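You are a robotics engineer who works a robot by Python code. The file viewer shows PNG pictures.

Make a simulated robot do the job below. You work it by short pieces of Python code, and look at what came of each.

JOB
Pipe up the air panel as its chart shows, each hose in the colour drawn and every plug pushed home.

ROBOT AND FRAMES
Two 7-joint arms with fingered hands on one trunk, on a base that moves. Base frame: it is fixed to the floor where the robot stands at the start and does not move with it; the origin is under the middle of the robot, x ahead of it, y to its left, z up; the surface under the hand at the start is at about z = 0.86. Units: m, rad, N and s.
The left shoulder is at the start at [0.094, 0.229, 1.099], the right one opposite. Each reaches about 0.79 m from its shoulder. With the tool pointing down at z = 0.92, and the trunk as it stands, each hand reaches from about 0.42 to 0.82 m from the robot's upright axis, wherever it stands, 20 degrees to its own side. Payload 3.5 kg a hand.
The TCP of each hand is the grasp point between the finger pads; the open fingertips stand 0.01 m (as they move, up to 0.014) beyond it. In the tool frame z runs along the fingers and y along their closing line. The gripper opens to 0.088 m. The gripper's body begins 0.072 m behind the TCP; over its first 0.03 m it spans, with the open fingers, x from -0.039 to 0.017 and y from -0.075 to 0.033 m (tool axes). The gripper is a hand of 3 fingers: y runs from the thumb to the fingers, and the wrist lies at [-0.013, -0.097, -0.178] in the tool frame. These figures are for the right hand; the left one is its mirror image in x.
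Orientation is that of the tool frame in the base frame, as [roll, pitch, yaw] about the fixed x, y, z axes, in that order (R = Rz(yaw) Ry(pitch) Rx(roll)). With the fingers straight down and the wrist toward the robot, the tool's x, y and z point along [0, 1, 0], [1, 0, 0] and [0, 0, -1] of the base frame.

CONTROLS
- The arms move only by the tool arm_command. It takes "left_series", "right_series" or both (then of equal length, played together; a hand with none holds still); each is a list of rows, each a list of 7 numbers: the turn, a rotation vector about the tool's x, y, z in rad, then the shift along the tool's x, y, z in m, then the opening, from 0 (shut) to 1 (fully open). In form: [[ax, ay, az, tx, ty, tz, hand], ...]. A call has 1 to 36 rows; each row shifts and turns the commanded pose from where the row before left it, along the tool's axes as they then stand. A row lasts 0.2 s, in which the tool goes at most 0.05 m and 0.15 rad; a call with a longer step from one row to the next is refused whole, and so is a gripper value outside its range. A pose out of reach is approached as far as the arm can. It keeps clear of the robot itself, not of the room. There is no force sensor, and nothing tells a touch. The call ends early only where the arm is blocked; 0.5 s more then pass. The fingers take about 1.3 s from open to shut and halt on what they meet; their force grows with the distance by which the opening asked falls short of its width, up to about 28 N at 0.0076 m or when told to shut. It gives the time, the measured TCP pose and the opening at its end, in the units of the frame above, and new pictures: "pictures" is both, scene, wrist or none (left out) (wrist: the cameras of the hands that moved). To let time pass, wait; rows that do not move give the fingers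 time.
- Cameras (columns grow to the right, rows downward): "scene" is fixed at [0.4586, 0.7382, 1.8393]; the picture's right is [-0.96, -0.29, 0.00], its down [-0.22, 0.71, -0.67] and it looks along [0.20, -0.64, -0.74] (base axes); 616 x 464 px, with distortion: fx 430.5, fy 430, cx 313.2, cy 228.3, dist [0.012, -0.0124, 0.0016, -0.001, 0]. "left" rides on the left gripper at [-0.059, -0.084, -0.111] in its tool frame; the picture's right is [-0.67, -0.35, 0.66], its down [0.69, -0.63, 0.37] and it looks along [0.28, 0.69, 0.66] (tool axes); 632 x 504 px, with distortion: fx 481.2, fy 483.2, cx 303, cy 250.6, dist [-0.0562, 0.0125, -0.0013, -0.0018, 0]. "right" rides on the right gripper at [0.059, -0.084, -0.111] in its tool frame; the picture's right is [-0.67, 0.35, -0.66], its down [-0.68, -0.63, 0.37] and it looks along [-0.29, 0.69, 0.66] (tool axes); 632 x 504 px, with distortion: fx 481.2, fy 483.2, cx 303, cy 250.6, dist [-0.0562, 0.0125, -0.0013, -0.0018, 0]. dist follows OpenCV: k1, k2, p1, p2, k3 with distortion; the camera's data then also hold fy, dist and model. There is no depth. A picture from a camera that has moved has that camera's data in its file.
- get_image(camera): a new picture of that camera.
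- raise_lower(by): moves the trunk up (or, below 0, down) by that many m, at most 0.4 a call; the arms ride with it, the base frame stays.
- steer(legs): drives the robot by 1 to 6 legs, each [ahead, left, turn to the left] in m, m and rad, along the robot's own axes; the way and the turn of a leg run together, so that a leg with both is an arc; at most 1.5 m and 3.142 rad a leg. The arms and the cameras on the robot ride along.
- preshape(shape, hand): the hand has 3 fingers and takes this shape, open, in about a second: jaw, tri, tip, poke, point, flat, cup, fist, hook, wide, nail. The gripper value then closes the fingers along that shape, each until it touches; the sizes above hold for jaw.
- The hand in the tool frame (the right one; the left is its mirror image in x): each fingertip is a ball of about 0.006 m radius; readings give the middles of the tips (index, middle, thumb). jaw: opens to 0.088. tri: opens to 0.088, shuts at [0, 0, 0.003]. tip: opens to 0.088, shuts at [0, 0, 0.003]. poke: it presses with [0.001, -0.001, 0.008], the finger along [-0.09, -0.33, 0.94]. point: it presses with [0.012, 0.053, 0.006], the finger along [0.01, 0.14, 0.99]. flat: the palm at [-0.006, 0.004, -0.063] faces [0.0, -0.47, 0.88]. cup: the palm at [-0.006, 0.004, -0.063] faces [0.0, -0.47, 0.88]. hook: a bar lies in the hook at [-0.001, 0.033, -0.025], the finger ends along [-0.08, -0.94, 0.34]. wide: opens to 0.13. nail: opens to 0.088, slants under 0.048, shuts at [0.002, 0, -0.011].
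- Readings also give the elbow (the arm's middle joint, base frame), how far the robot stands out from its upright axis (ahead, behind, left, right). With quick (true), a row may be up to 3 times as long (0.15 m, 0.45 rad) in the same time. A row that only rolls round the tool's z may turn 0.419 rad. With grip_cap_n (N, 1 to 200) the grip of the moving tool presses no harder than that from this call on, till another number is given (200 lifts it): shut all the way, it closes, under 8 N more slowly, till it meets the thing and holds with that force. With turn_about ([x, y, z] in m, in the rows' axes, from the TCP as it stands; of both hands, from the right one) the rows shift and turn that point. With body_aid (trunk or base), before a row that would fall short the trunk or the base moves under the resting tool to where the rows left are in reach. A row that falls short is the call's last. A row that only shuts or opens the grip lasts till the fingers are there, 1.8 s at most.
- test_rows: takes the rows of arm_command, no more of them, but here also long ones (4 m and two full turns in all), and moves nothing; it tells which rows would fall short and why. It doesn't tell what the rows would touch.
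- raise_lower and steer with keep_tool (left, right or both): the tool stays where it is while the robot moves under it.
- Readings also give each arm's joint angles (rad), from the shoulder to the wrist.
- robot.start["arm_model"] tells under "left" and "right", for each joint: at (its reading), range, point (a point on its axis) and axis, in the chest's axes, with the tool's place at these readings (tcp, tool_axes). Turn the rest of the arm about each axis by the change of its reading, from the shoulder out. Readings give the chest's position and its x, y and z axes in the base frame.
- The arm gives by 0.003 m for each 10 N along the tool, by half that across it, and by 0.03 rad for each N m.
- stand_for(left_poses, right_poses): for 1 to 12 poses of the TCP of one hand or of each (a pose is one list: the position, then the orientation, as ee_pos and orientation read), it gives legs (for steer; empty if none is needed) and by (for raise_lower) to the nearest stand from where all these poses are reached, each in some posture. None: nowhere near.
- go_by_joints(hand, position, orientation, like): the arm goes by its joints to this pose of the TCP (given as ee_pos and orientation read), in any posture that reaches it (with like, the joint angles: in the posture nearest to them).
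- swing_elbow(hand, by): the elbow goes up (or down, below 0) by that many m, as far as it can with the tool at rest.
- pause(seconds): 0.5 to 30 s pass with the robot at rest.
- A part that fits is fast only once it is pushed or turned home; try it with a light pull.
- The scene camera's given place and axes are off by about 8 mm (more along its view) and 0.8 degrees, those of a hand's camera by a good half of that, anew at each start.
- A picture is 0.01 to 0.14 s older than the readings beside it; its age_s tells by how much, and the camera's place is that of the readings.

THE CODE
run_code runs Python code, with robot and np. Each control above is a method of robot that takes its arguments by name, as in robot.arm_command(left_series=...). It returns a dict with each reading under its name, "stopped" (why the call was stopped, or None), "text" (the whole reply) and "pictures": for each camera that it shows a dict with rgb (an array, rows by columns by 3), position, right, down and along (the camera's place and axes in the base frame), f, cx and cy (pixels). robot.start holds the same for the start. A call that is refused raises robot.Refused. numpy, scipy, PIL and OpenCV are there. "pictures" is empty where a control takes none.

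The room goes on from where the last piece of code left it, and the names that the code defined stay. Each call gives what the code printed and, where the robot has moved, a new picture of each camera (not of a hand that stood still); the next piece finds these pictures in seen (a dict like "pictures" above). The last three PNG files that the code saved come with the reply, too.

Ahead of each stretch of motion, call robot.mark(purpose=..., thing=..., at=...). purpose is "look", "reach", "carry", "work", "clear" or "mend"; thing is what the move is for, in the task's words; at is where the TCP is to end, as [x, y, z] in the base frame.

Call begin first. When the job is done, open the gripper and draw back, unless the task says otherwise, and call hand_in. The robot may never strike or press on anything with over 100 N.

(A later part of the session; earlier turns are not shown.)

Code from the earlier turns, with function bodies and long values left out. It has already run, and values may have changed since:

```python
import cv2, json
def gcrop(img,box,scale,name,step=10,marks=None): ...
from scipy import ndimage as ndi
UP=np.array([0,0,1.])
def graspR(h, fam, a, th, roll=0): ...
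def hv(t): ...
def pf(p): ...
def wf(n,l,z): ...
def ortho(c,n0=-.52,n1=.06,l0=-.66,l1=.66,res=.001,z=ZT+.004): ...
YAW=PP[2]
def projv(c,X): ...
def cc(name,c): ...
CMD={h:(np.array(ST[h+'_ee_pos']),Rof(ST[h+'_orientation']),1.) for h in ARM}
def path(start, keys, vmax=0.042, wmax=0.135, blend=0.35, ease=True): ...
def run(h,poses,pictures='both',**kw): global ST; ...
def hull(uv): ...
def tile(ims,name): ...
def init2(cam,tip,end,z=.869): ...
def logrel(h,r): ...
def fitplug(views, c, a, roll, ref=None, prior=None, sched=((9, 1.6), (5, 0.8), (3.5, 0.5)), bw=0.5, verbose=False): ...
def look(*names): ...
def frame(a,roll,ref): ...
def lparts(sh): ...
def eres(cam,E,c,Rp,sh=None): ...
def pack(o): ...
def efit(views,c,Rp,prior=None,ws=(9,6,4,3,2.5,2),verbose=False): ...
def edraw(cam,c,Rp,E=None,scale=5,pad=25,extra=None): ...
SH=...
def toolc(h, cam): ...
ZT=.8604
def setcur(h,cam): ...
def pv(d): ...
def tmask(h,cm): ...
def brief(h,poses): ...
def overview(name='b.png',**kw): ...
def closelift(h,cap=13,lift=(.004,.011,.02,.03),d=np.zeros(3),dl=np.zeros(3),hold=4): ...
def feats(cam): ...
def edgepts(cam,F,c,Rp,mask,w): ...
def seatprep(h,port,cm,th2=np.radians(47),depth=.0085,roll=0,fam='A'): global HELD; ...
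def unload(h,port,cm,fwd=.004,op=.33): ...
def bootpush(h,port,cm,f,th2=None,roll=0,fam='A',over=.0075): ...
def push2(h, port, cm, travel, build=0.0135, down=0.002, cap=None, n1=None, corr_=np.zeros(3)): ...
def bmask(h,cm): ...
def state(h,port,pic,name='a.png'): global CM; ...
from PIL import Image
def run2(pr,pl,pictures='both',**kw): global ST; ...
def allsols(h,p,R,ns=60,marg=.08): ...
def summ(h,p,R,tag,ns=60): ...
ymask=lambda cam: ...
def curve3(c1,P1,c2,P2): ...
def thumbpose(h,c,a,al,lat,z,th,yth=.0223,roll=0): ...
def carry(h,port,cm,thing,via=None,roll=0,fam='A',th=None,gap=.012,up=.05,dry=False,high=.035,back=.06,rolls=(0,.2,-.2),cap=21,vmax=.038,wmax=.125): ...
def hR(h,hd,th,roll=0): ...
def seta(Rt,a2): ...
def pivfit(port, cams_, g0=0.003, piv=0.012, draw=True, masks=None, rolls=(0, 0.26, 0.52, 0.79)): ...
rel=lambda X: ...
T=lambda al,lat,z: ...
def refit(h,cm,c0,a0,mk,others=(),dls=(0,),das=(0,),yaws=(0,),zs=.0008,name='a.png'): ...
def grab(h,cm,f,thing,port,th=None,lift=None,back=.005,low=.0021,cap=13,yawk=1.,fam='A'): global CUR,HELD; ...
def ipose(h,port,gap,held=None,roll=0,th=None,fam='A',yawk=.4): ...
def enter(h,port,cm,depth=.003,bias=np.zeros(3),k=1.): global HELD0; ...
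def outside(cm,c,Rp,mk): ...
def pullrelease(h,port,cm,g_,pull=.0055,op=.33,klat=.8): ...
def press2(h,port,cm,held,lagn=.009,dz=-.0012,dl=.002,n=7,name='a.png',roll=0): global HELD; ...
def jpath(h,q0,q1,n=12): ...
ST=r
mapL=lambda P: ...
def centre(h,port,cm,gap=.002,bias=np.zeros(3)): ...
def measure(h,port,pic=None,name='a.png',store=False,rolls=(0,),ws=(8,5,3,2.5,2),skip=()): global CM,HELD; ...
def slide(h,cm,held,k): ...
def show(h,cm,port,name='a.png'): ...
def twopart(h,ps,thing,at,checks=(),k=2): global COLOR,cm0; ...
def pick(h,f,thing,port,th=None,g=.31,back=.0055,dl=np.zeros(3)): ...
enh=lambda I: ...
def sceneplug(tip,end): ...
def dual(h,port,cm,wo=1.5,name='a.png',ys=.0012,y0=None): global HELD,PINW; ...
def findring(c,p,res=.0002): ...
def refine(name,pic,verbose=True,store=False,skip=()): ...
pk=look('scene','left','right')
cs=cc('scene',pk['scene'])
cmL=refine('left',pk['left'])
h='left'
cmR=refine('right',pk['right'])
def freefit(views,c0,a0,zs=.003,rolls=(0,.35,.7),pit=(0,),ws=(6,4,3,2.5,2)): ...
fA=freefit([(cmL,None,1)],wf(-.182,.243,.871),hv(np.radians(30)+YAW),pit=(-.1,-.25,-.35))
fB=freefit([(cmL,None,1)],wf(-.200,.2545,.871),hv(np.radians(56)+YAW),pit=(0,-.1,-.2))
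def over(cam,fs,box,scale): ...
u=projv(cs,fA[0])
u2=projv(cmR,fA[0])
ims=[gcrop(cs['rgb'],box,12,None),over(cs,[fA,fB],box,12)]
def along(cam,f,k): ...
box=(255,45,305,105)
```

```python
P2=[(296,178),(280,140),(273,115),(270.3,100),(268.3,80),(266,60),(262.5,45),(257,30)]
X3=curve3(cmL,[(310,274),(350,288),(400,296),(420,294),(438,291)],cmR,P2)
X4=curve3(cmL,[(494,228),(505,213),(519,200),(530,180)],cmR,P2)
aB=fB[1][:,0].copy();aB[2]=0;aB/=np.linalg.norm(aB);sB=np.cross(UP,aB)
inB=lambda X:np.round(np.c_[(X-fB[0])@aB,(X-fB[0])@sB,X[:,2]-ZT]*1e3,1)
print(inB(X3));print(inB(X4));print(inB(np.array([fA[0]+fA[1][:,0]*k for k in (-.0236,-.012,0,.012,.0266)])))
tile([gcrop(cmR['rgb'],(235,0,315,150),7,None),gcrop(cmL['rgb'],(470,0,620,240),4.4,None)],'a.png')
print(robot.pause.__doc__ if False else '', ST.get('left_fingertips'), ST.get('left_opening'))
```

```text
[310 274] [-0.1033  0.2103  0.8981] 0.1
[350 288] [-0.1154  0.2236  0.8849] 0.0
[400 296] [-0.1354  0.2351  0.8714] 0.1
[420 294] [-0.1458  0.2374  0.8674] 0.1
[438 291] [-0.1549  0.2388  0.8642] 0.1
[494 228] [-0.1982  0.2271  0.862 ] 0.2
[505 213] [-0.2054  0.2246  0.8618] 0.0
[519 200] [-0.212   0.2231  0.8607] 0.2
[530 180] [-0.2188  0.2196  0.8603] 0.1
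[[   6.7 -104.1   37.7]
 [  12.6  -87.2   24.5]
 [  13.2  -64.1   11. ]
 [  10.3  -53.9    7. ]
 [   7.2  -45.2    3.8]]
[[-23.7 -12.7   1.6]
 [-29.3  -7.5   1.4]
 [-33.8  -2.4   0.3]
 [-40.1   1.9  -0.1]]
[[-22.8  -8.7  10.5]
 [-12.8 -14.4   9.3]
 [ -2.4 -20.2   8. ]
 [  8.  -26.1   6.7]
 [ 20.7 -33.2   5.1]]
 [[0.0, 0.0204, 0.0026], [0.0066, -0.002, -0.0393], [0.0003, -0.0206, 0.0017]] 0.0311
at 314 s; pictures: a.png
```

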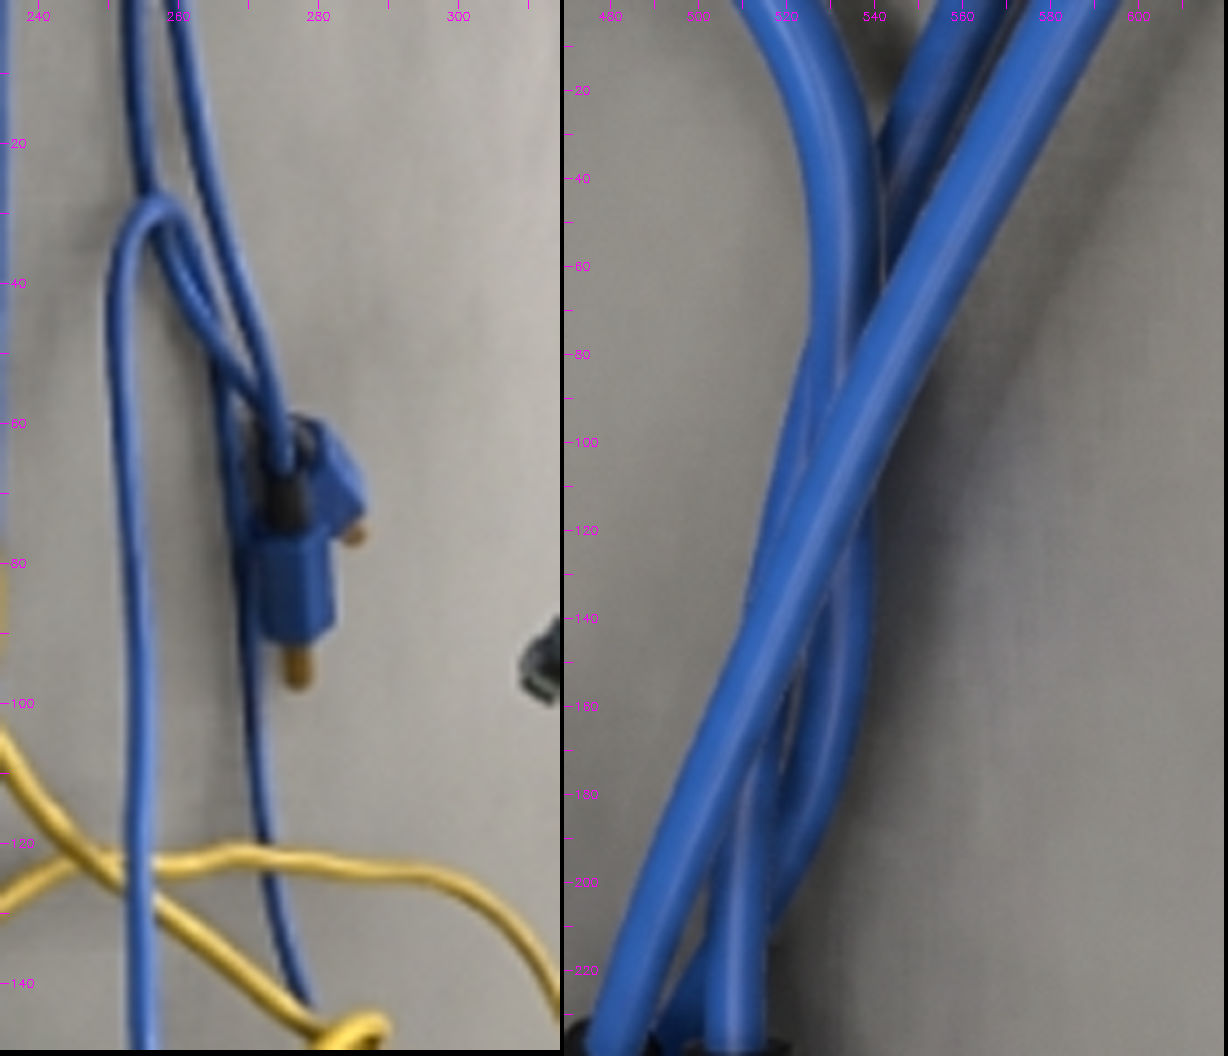

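```python
aA=fA[1][:,0].copy();aA[2]=0;aA/=np.linalg.norm(aA);sA=np.cross(UP,aA);th=np.radians(42)
setcur(h,cmL);st=CMD[h]
def tw(al,la,z,g): 
    p,R=thumbpose(h,fA[0],aA,al*1e-3,la*1e-3,z*1e-3,th,yth=.006+.044*g);return (p,R,g)
ps=path(st,[tw(20,16,24,.5)],vmax=.018,wmax=.1)
ps+=[tw(20,16,14,.5),tw(19.5,16.5,8,.5),tw(17,24,7.5,.5),tw(12,31,7.5,.52),tw(8.5,35,7.5,.52),tw(5,28,7.5,.47),tw(1,22,7.5,.4),tw(-4,20,7.5,.33)]
print(len(ps),brief(h,ps))
robot.mark(purpose='reach',thing='blue hose plug for FEED IN',at=list(ps[-1][0]))
r=run(h,ps,pictures='wrist');logrel(h,r);print(r['left_fingertips'])
cm=refine(h,r['pictures'][h]);cmR=refine('right',look('right')['right'])
tile([gcrop(cm['rgb'],(230,200,520,470),3.5,None),gcrop(cmR['rgb'],(245,35,335,125),10,None)],'a.png')
```

```text
12 every row is in reach
left t 317.0 rows 12 stopped None err n,l,z mm [-3.4  3.7 -0. ] rot mrad [ 2.1  7.  -5.1] open 0.0259 q [ 2.    1.48 -2.14  2.37  0.45 -0.89  1.06]
[[-0.0002, 0.0234, 0.0038], [0.0066, -0.002, -0.0393], [0.0003, -0.0243, 0.0023]]
left ['1A', '3A'] pose corr [-0.1 -0.1  0.   0.4 -0.6 -1. ] res px [0.04 0.05]
right ['P', '1A', '3A', 'CO'] pose corr [-0.6 -0.1 -0.  -0.  -1.2  0.5] res px [0.01 0.01 0.01 0.01]
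at 318 s; pictures: scene, left, a.png
```

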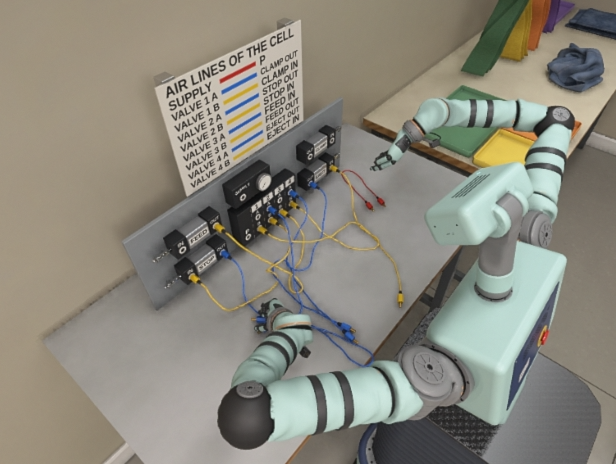

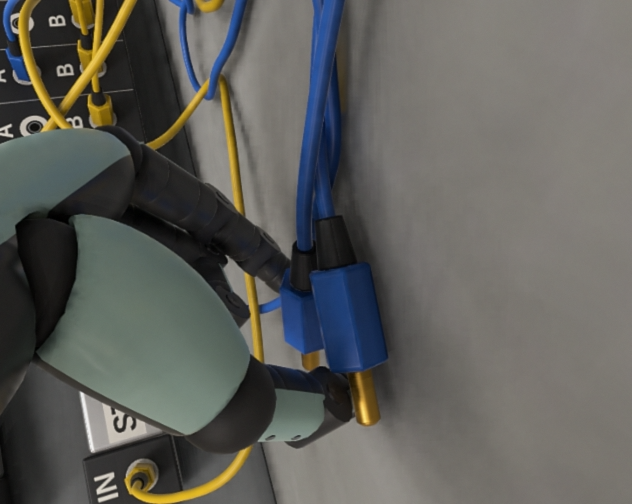

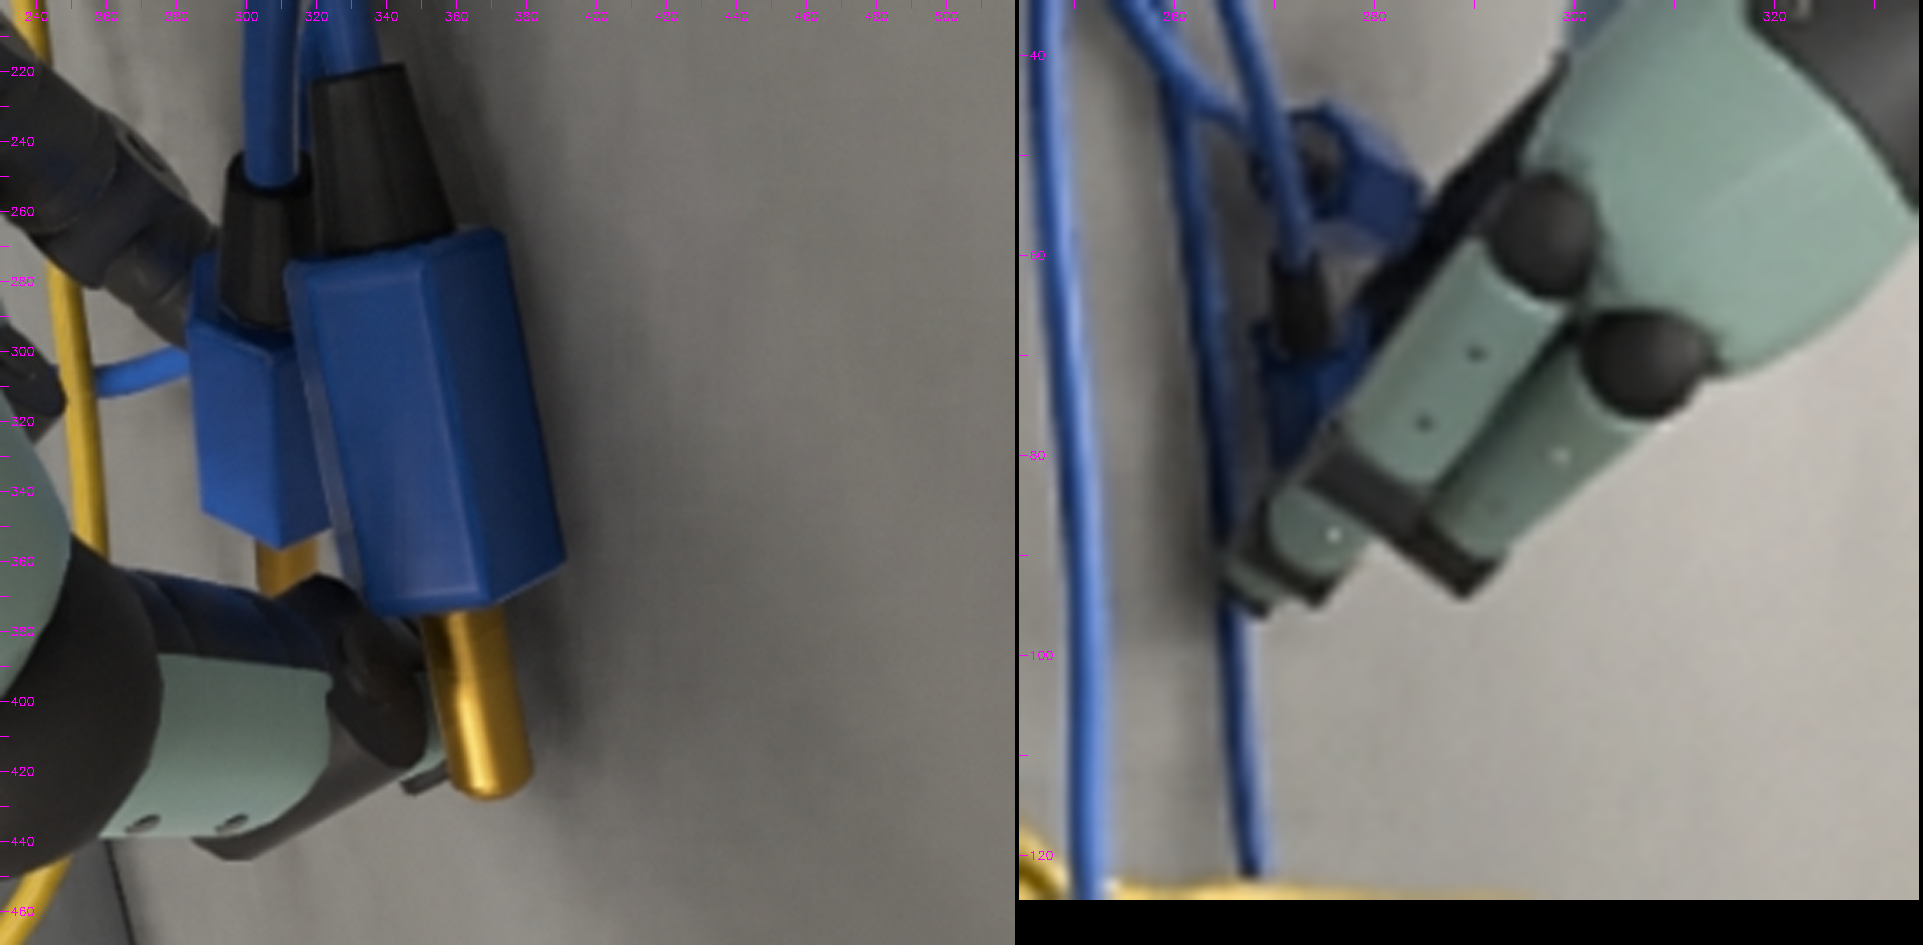

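```python
pk=look('left');cm=refine(h,pk['left']);p,R=toolc(h,cm);print('err',pv(p-CMD[h][0]))
st_=robot.get_image(camera='left');print({k:st_[k] for k in st_ if k in('left_fingertips','left_opening','left_ee_pos')})
def fit2(cm,tip,end,mask=None,others=(),pit=(0,-.1),z=.8682):
    q=init2(cm,tip,end,z);f0=fitplug([(cm,mask,1)],np.r_[q[:2],z],hv(q[2]),.4,prior=lambda c,a:np.array([(c[2]-z)/.0005,a[2]/.02])*3,sched=[(10,2),(6,1.2)],bw=.3)
    a=f0[1].copy();a[2]=0;a/=np.linalg.norm(a)
    return freefit([(cm,mask,1)]+[(o,None,.7) for o in others],f0[0],a,zs=.0008,pit=pit,ws=(5,4,3,2))
fB2=fit2(cm,(370,424),(332,220),z=.8674)
mB=np.zeros(cm['rgb'].shape[:2],np.uint8)
for X in lparts(SH): cv2.fillPoly(mB,[hull(projv(cm,fB2[0]+X@fB2[1].T)).astype(np.int32)],1)
mB=ndi.binary_dilation(mB>0,iterations=3);tm=tmask(h,cm);print(type(tm),tm.dtype,tm.shape)
fA2=freefit([(cm,mB|tm,1),(cmR,None,.5)],fA[0]-.007*aA,aA,zs=.001,pit=(0,-.1),ws=(12,8,5,4,3,2))
tile([over(cm,[fA2,fB2],(230,200,420,450),4),over(cmR,[fA2,fB2],(245,35,335,125),10)],'a.png')
a2=fA2[1][:,0].copy();a2[2]=0;a2/=np.linalg.norm(a2);s2=np.cross(UP,a2)
inA=lambda X:np.round(np.c_[(X-fA2[0])@a2,(X-fA2[0])@s2,X[:,2]-ZT]*1e3,1)
print('B boot,rear,c,front,tip',inA(np.array([fB2[0]+fB2[1][:,0]*k for k in (-.0236,-.012,0,.012,.0266)])))
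print('tips',inA(np.array([p+R@np.array(t) for t in st_['left_fingertips']])))
```

```text
left ['1A'] pose corr [-0.2 -0.  -0.1  0.1 -0.5 -0.1] res px [0.01]
err [-2.4  2.2 -0.6]
{}
score 234 [-0.2174  0.2436  0.8665] heading 75.0 pitch 0.3 tip z 0.8666
thumb patch not found
<class 'numpy.ndarray'> bool (504, 632)
score 70 [-0.1908  0.2364  0.8677] heading 33.5 pitch -5.6 tip z 0.8651
B boot,rear,c,front,tip [[-35.9   5.    5.9]
 [-27.2  12.7   6. ]
 [-18.2  20.6   6.1]
 [ -9.2  28.6   6.1]
 [  1.7  38.3   6.2]]
Traceback (most recent call last):
  File "code215", line 16, in <module>
    print('tips',inA(np.array([p+R@np.array(t) for t in st_['left_fingertips']])))
                                                        ~~~^^^^^^^^^^^^^^^^^^^
KeyError: 'left_fingertips'
at 318 s; pictures: a.png
```

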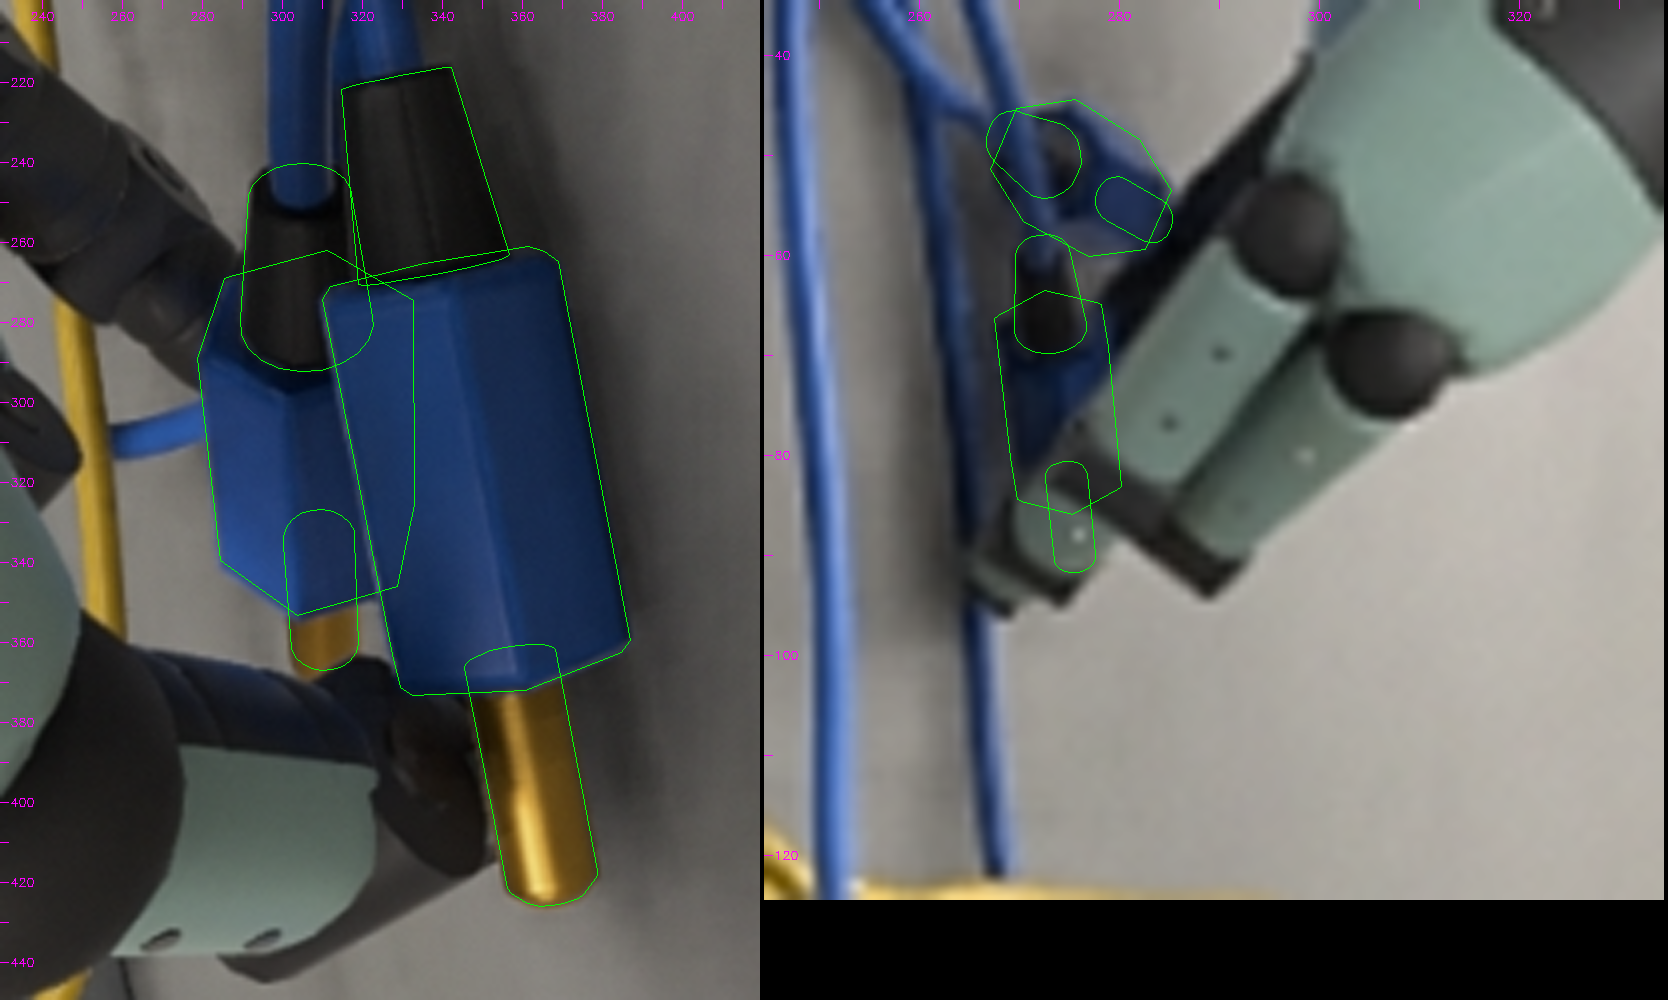

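```python
print('tips',inA(np.array([p+R@np.array(t) for t in ([0,.0205,.0026],[0,-.0205,.0017])])))
setcur(h,cm);th=np.radians(36)
def tw(al,la,z,g,th): 
    p,R=thumbpose(h,fA2[0],a2,al*1e-3,la*1e-3,z*1e-3,th,yth=.006+.044*g);return (p,R,g)
ps=[tw(5,17,8,.3,np.radians(39)),tw(0,15.3,7.8,.27,th),tw(-5.5,15,7.3,.25,th)]
print(brief(h,ps))
r=run(h,ps,pictures='wrist');logrel(h,r);print(r['left_fingertips'])
cm=refine(h,r['pictures'][h]);cmR=refine('right',look('right')['right'])
tile([over(cm,[fA2,fB2],(230,200,450,450),4),over(cmR,[fA2,fB2],(245,35,335,125),10)],'a.png')
```

```text
tips [[  5.6 -18.1   7.3]
 [  5.8  22.9   7.8]]
every row is in reach
left t 319.0 rows 3 stopped None err n,l,z mm [-0.2 -0.3  0.9] rot mrad [3.5 0.7 7. ] open 0.0188 q [ 2.09  1.46 -2.18  2.35  0.58 -0.81  1.03]
[[0.0001, 0.0173, 0.0036], [0.0067, -0.0031, -0.0408], [0.0009, -0.0169, 0.0035]]
left ['1A', '3A'] pose corr [ 0.3 -0.   0.2 -0.1  0.9  0.4] res px [0.   0.01]
right ['P', '1A', '3A', 'CO'] pose corr [-0.6 -0.1 -0.  -0.  -1.2  0.7] res px [0.04 0.03 0.03 0.01]
at 319 s; pictures: scene, left, a.png
```

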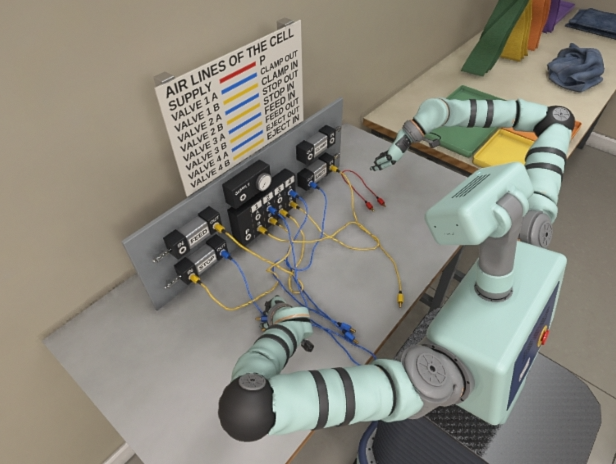

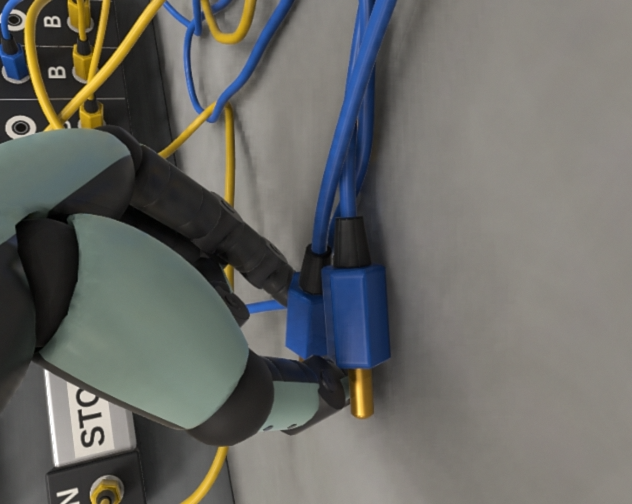

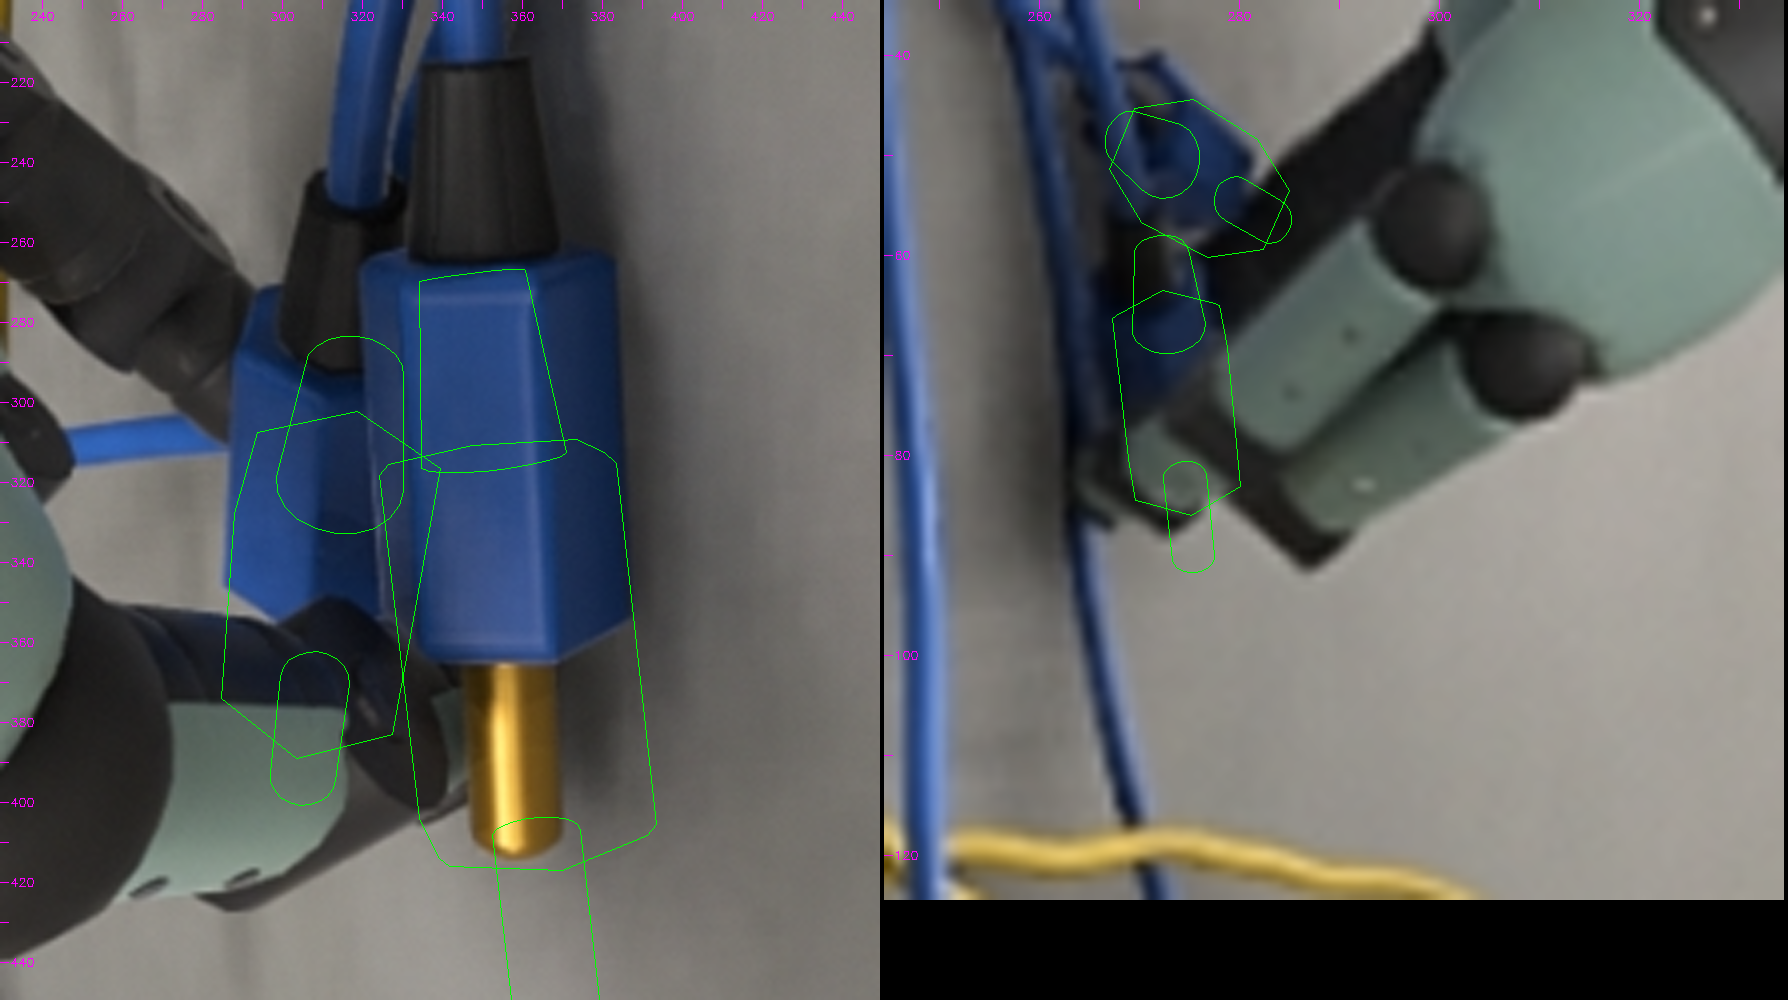

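```python
pk=look('left');cm=refine(h,pk['left']);p,R=toolc(h,cm)
def pmask(cm,f,it=3):
    m=np.zeros(cm['rgb'].shape[:2],np.uint8)
    for X in lparts(SH): cv2.fillPoly(m,[hull(projv(cm,f[0]+X@f[1].T)).astype(np.int32)],1)
    return ndi.binary_dilation(m>0,iterations=it)
fB3=fit2(cm,(358,410),(347,216),z=.8672);tm=tmask(h,cm)
fA3=freefit([(cm,pmask(cm,fB3)|tm,1)],fA2[0]-.010*a2,a2,zs=.0006,pit=(0,-.1),ws=(12,8,5,4,3,2))
tile([over(cm,[fA3,fB3],(230,200,420,450),4),over(cmR,[fA3,fB3],(245,25,335,115),10)],'a.png')
a3=fA3[1][:,0].copy();a3[2]=0;a3/=np.linalg.norm(a3);s3=np.cross(UP,a3)
inA=lambda X:np.round(np.c_[(X-fA3[0])@a3,(X-fA3[0])@s3,X[:,2]-ZT]*1e3,1)
print('B boot,rear,c,front,tip',inA(np.array([fB3[0]+fB3[1][:,0]*k for k in (-.0236,-.012,0,.012,.0266)])))
print('tips',inA(np.array([p+R@np.array(t) for t in r['left_fingertips']])))
X3=curve3(cm,[(250,312),(265,310),(283,308)],cmR,[(278,140),(270,117),(266,100),(264,85),(262,60),(258,38)]);print(inA(X3))
Image.fromarray(cv2.resize(cmR['rgb'][:260,130:430],None,fx=4,fy=4,interpolation=cv2.INTER_CUBIC)).save('b.png')
```

```text
left ['1A', '3A'] pose corr [ 0.3 -0.   0.1  0.2  0.7  0.2] res px [0.01 0.01]
score 203 [-0.2232  0.232   0.867 ] heading 69.4 pitch 0.1 tip z 0.8670
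thumb patch not found
score 68 [-0.1978  0.2266  0.8677] heading 32.8 pitch -7.0 tip z 0.8645
B boot,rear,c,front,tip [[-37.4   4.3   6.5]
 [-28.   11.2   6.6]
 [-18.4  18.4   6.6]
 [ -8.8  25.5   6.6]
 [  2.9  34.2   6.6]]
tips [[  5.3 -14.6   7.4]
 [-15.6   5.4  47.4]
 [  5.6  19.6   8.2]]
[250 312] [-0.1454  0.2165  0.8722] 0.1
[265 310] [-0.1541  0.2179  0.8687] 0.1
[283 308] [-0.1641  0.2197  0.8648] 0.1
[[ 38.6 -36.8  11.8]
 [ 32.1 -30.9   8.3]
 [ 24.6 -24.    4.4]]
at 319 s; pictures: a.png, b.png
```

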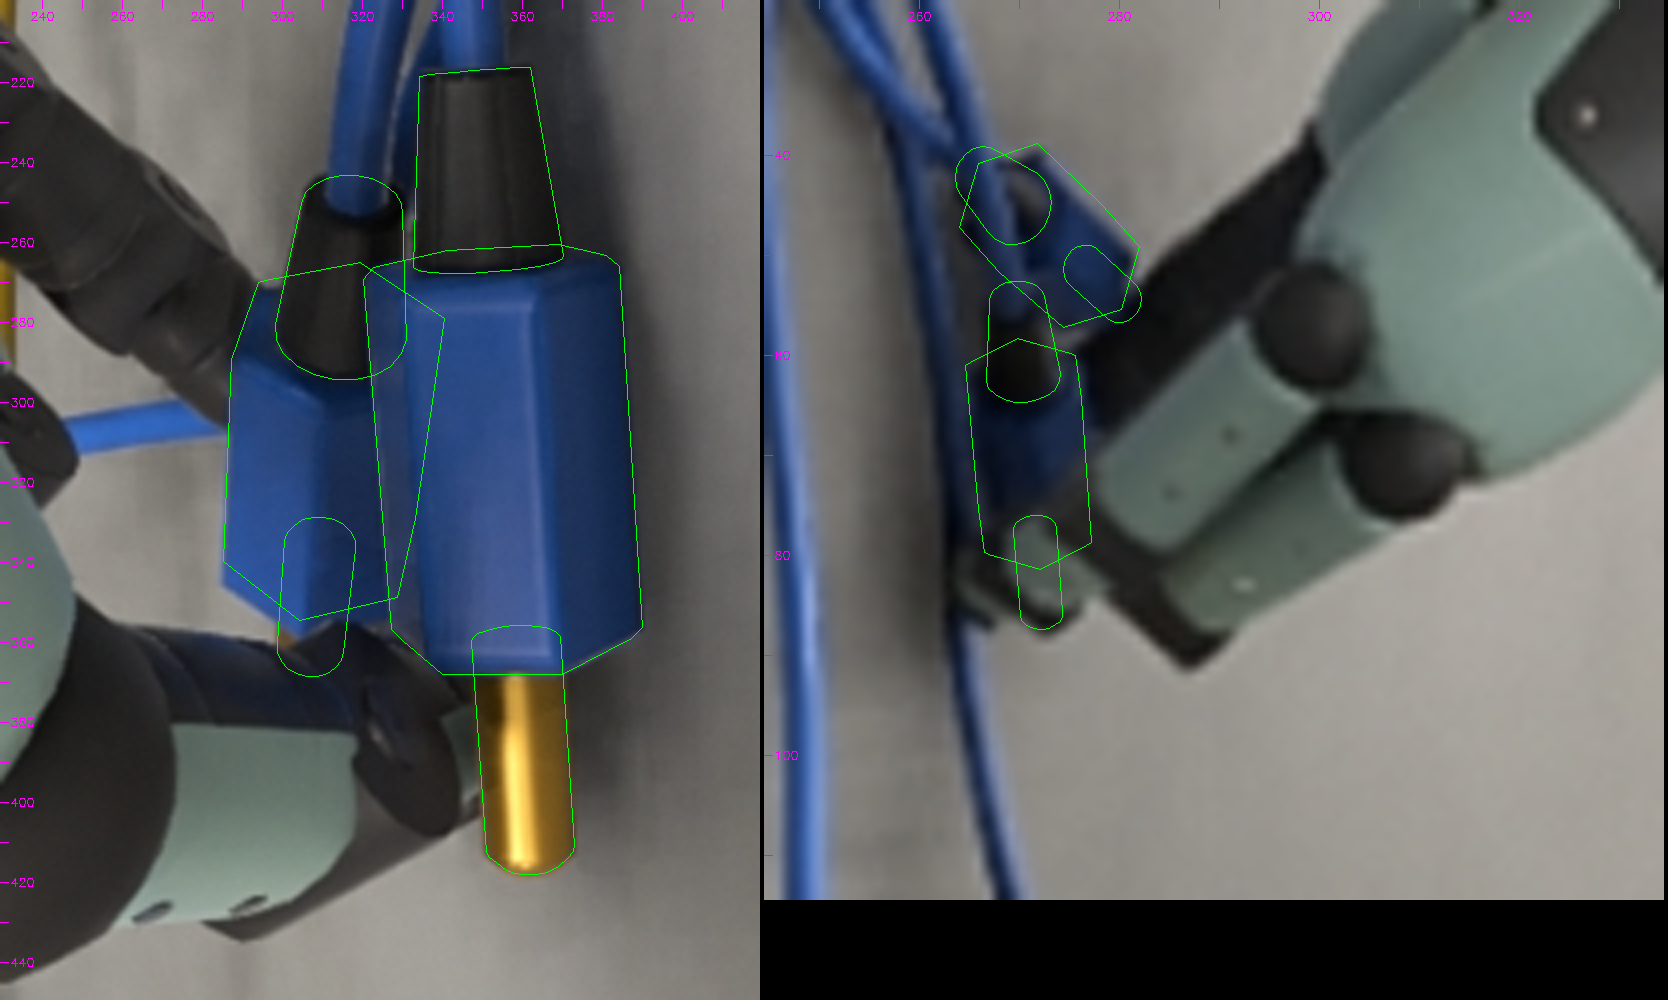

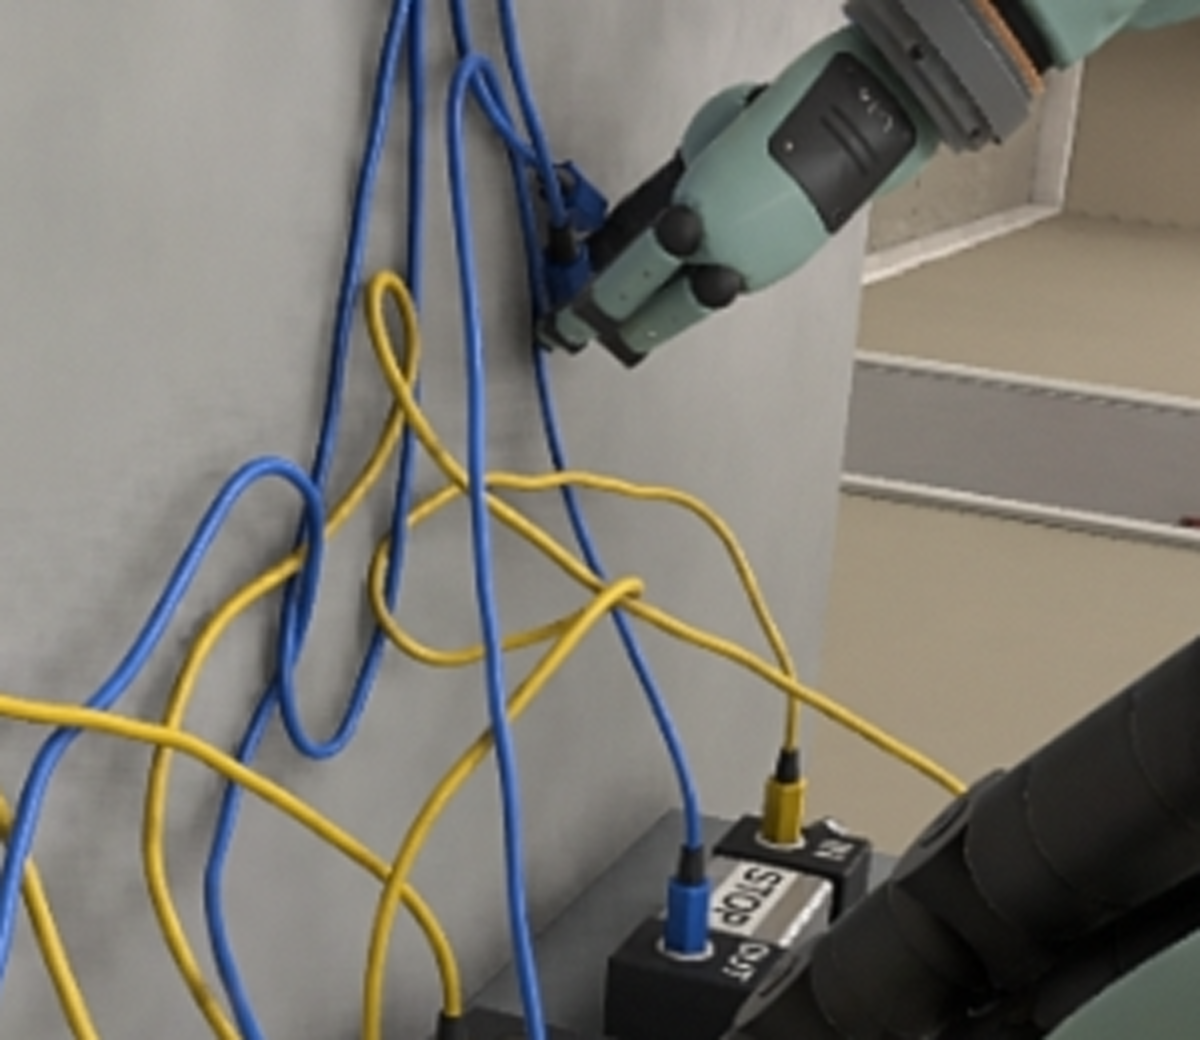

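```python
setcur(h,cm)
def tp(al,la,z,g,th=36):
    R=graspR(h,'A',a3,np.radians(th));t=np.array([fA3[0][0],fA3[0][1],ZT+z*1e-3])+al*1e-3*a3+la*1e-3*s3;return (t-R@[0,0,.0033],R,g)
ps=[tp(5,.5,7.6,.18)]+[tp(5,.5,7.6,0)]*3+[tp(6,0,12,0),tp(12,0,17,0),tp(22,3,17,0),tp(31,6,13,0),tp(33,6,8.2,0)]
print(brief(h,ps))
robot.mark(purpose='reach',thing='blue hose plug for FEED IN: draw it clear of its neighbour',at=list(ps[-1][0]))
r=run(h,ps,pictures='wrist',grip_cap_n=11);logrel(h,r);print(r['left_fingertips'])
cm=refine(h,r['pictures'][h]);cmR=refine('right',look('right')['right'])
tile([gcrop(cm['rgb'],(200,120,480,450),3,None),gcrop(cmR['rgb'],(245,25,345,125),10,None)],'a.png')
```

```text
every row is in reach
left t 322.6 rows 9 stopped None err n,l,z mm [0.  0.6 0.5] rot mrad [-2.6 -0.3 -1.3] open 0.0061 q [ 2.07  1.49 -2.16  2.27  0.6  -0.69  0.91]
[[-0.0011, 0.0106, 0.0039], [0.0062, -0.003, -0.0479], [0.0011, -0.0116, 0.0035]]
left ['1A', 'SI'] pose corr [ 0.7 -0.8  0.1  2.1  0.8 -0.2] res px [0.02 0.12]
right ['P', '1A', '3A', 'CO'] pose corr [-0.6 -0.  -0.  -0.  -1.   0.5] res px [0.05 0.03 0.03 0.01]
at 323 s; pictures: scene, left, a.png
```

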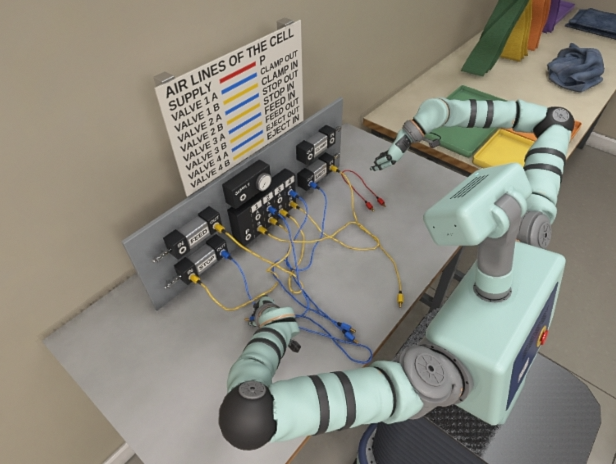

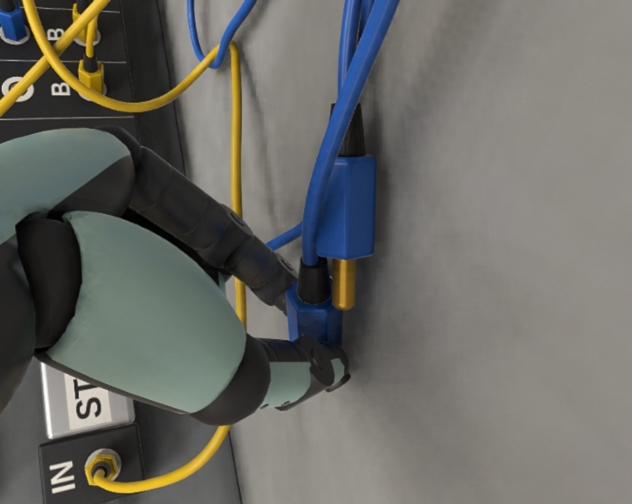

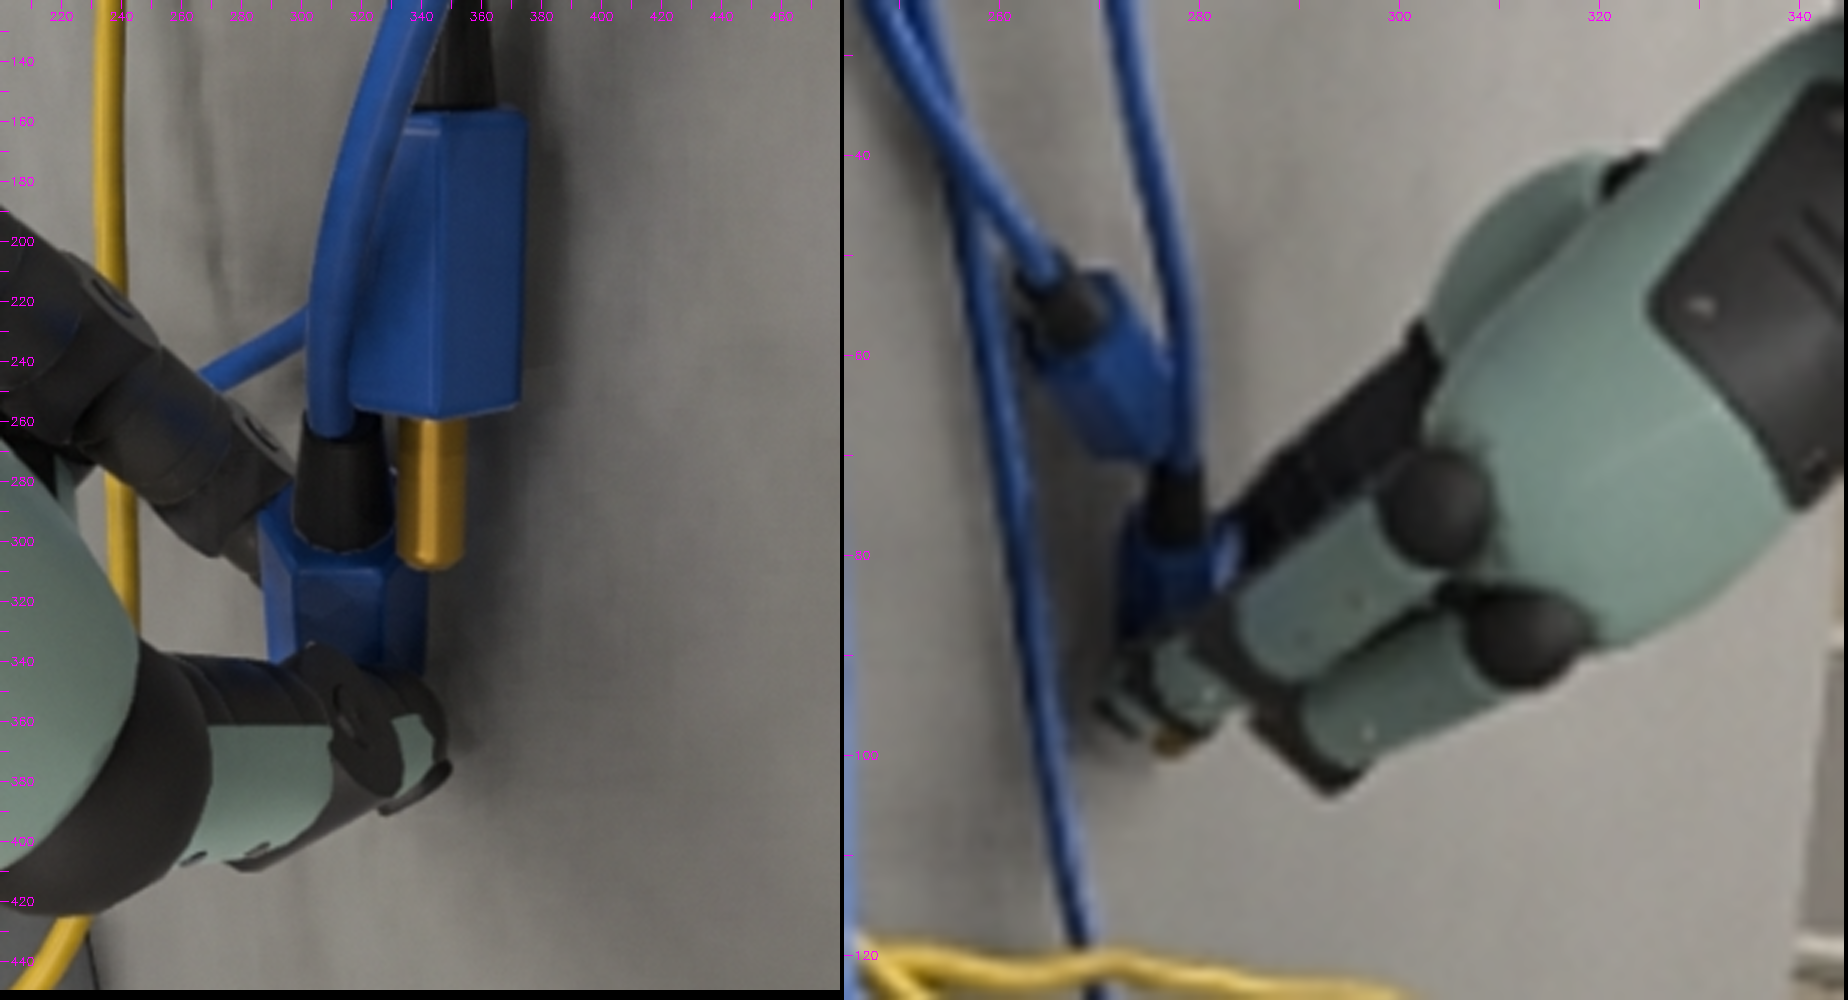

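```python
p,R=toolc(h,cm);tm=tmask(h,cm)
fB4=fit2(cm,(343,306),(346,105),z=.8672)
c0=fA3[0]+.028*a3+.006*s3
fA4=freefit([(cm,pmask(cm,fB4)|tm,1),(cmR,None,.6)],c0,a3,zs=.002,pit=(0,-.1,-.2),ws=(12,8,5,4,3,2))
tile([over(cm,[fA4,fB4],(230,100,420,420),3),over(cmR,[fA4,fB4],(245,25,335,115),10)],'a.png')
a4=fA4[1][:,0].copy();a4[2]=0;a4/=np.linalg.norm(a4);s4=np.cross(UP,a4)
inA=lambda X:np.round(np.c_[(X-fA4[0])@a4,(X-fA4[0])@s4,X[:,2]-ZT]*1e3,1)
print('B boot,rear,c,front,tip',inA(np.array([fB4[0]+fB4[1][:,0]*k for k in (-.0236,-.012,0,.012,.0266)])))
print('tips',inA(np.array([p+R@np.array(t) for t in r['left_fingertips']])))
```

```text
score 180 [-0.2086  0.2245  0.8676] heading 58.3 pitch 0.1 tip z 0.8676
score 104 [-0.1783  0.2473  0.8696] heading 32.6 pitch -11.6 tip z 0.8643
B boot,rear,c,front,tip [[-59.1 -13.1   7.1]
 [-48.7  -8.1   7.2]
 [-37.9  -2.8   7.2]
 [-27.    2.4   7.2]
 [-13.9   8.7   7.2]]
tips [[  5.7 -12.3   7.2]
 [-18.8   1.3  53.4]
 [  7.2   9.9   8.8]]
at 323 s; pictures: a.png
```

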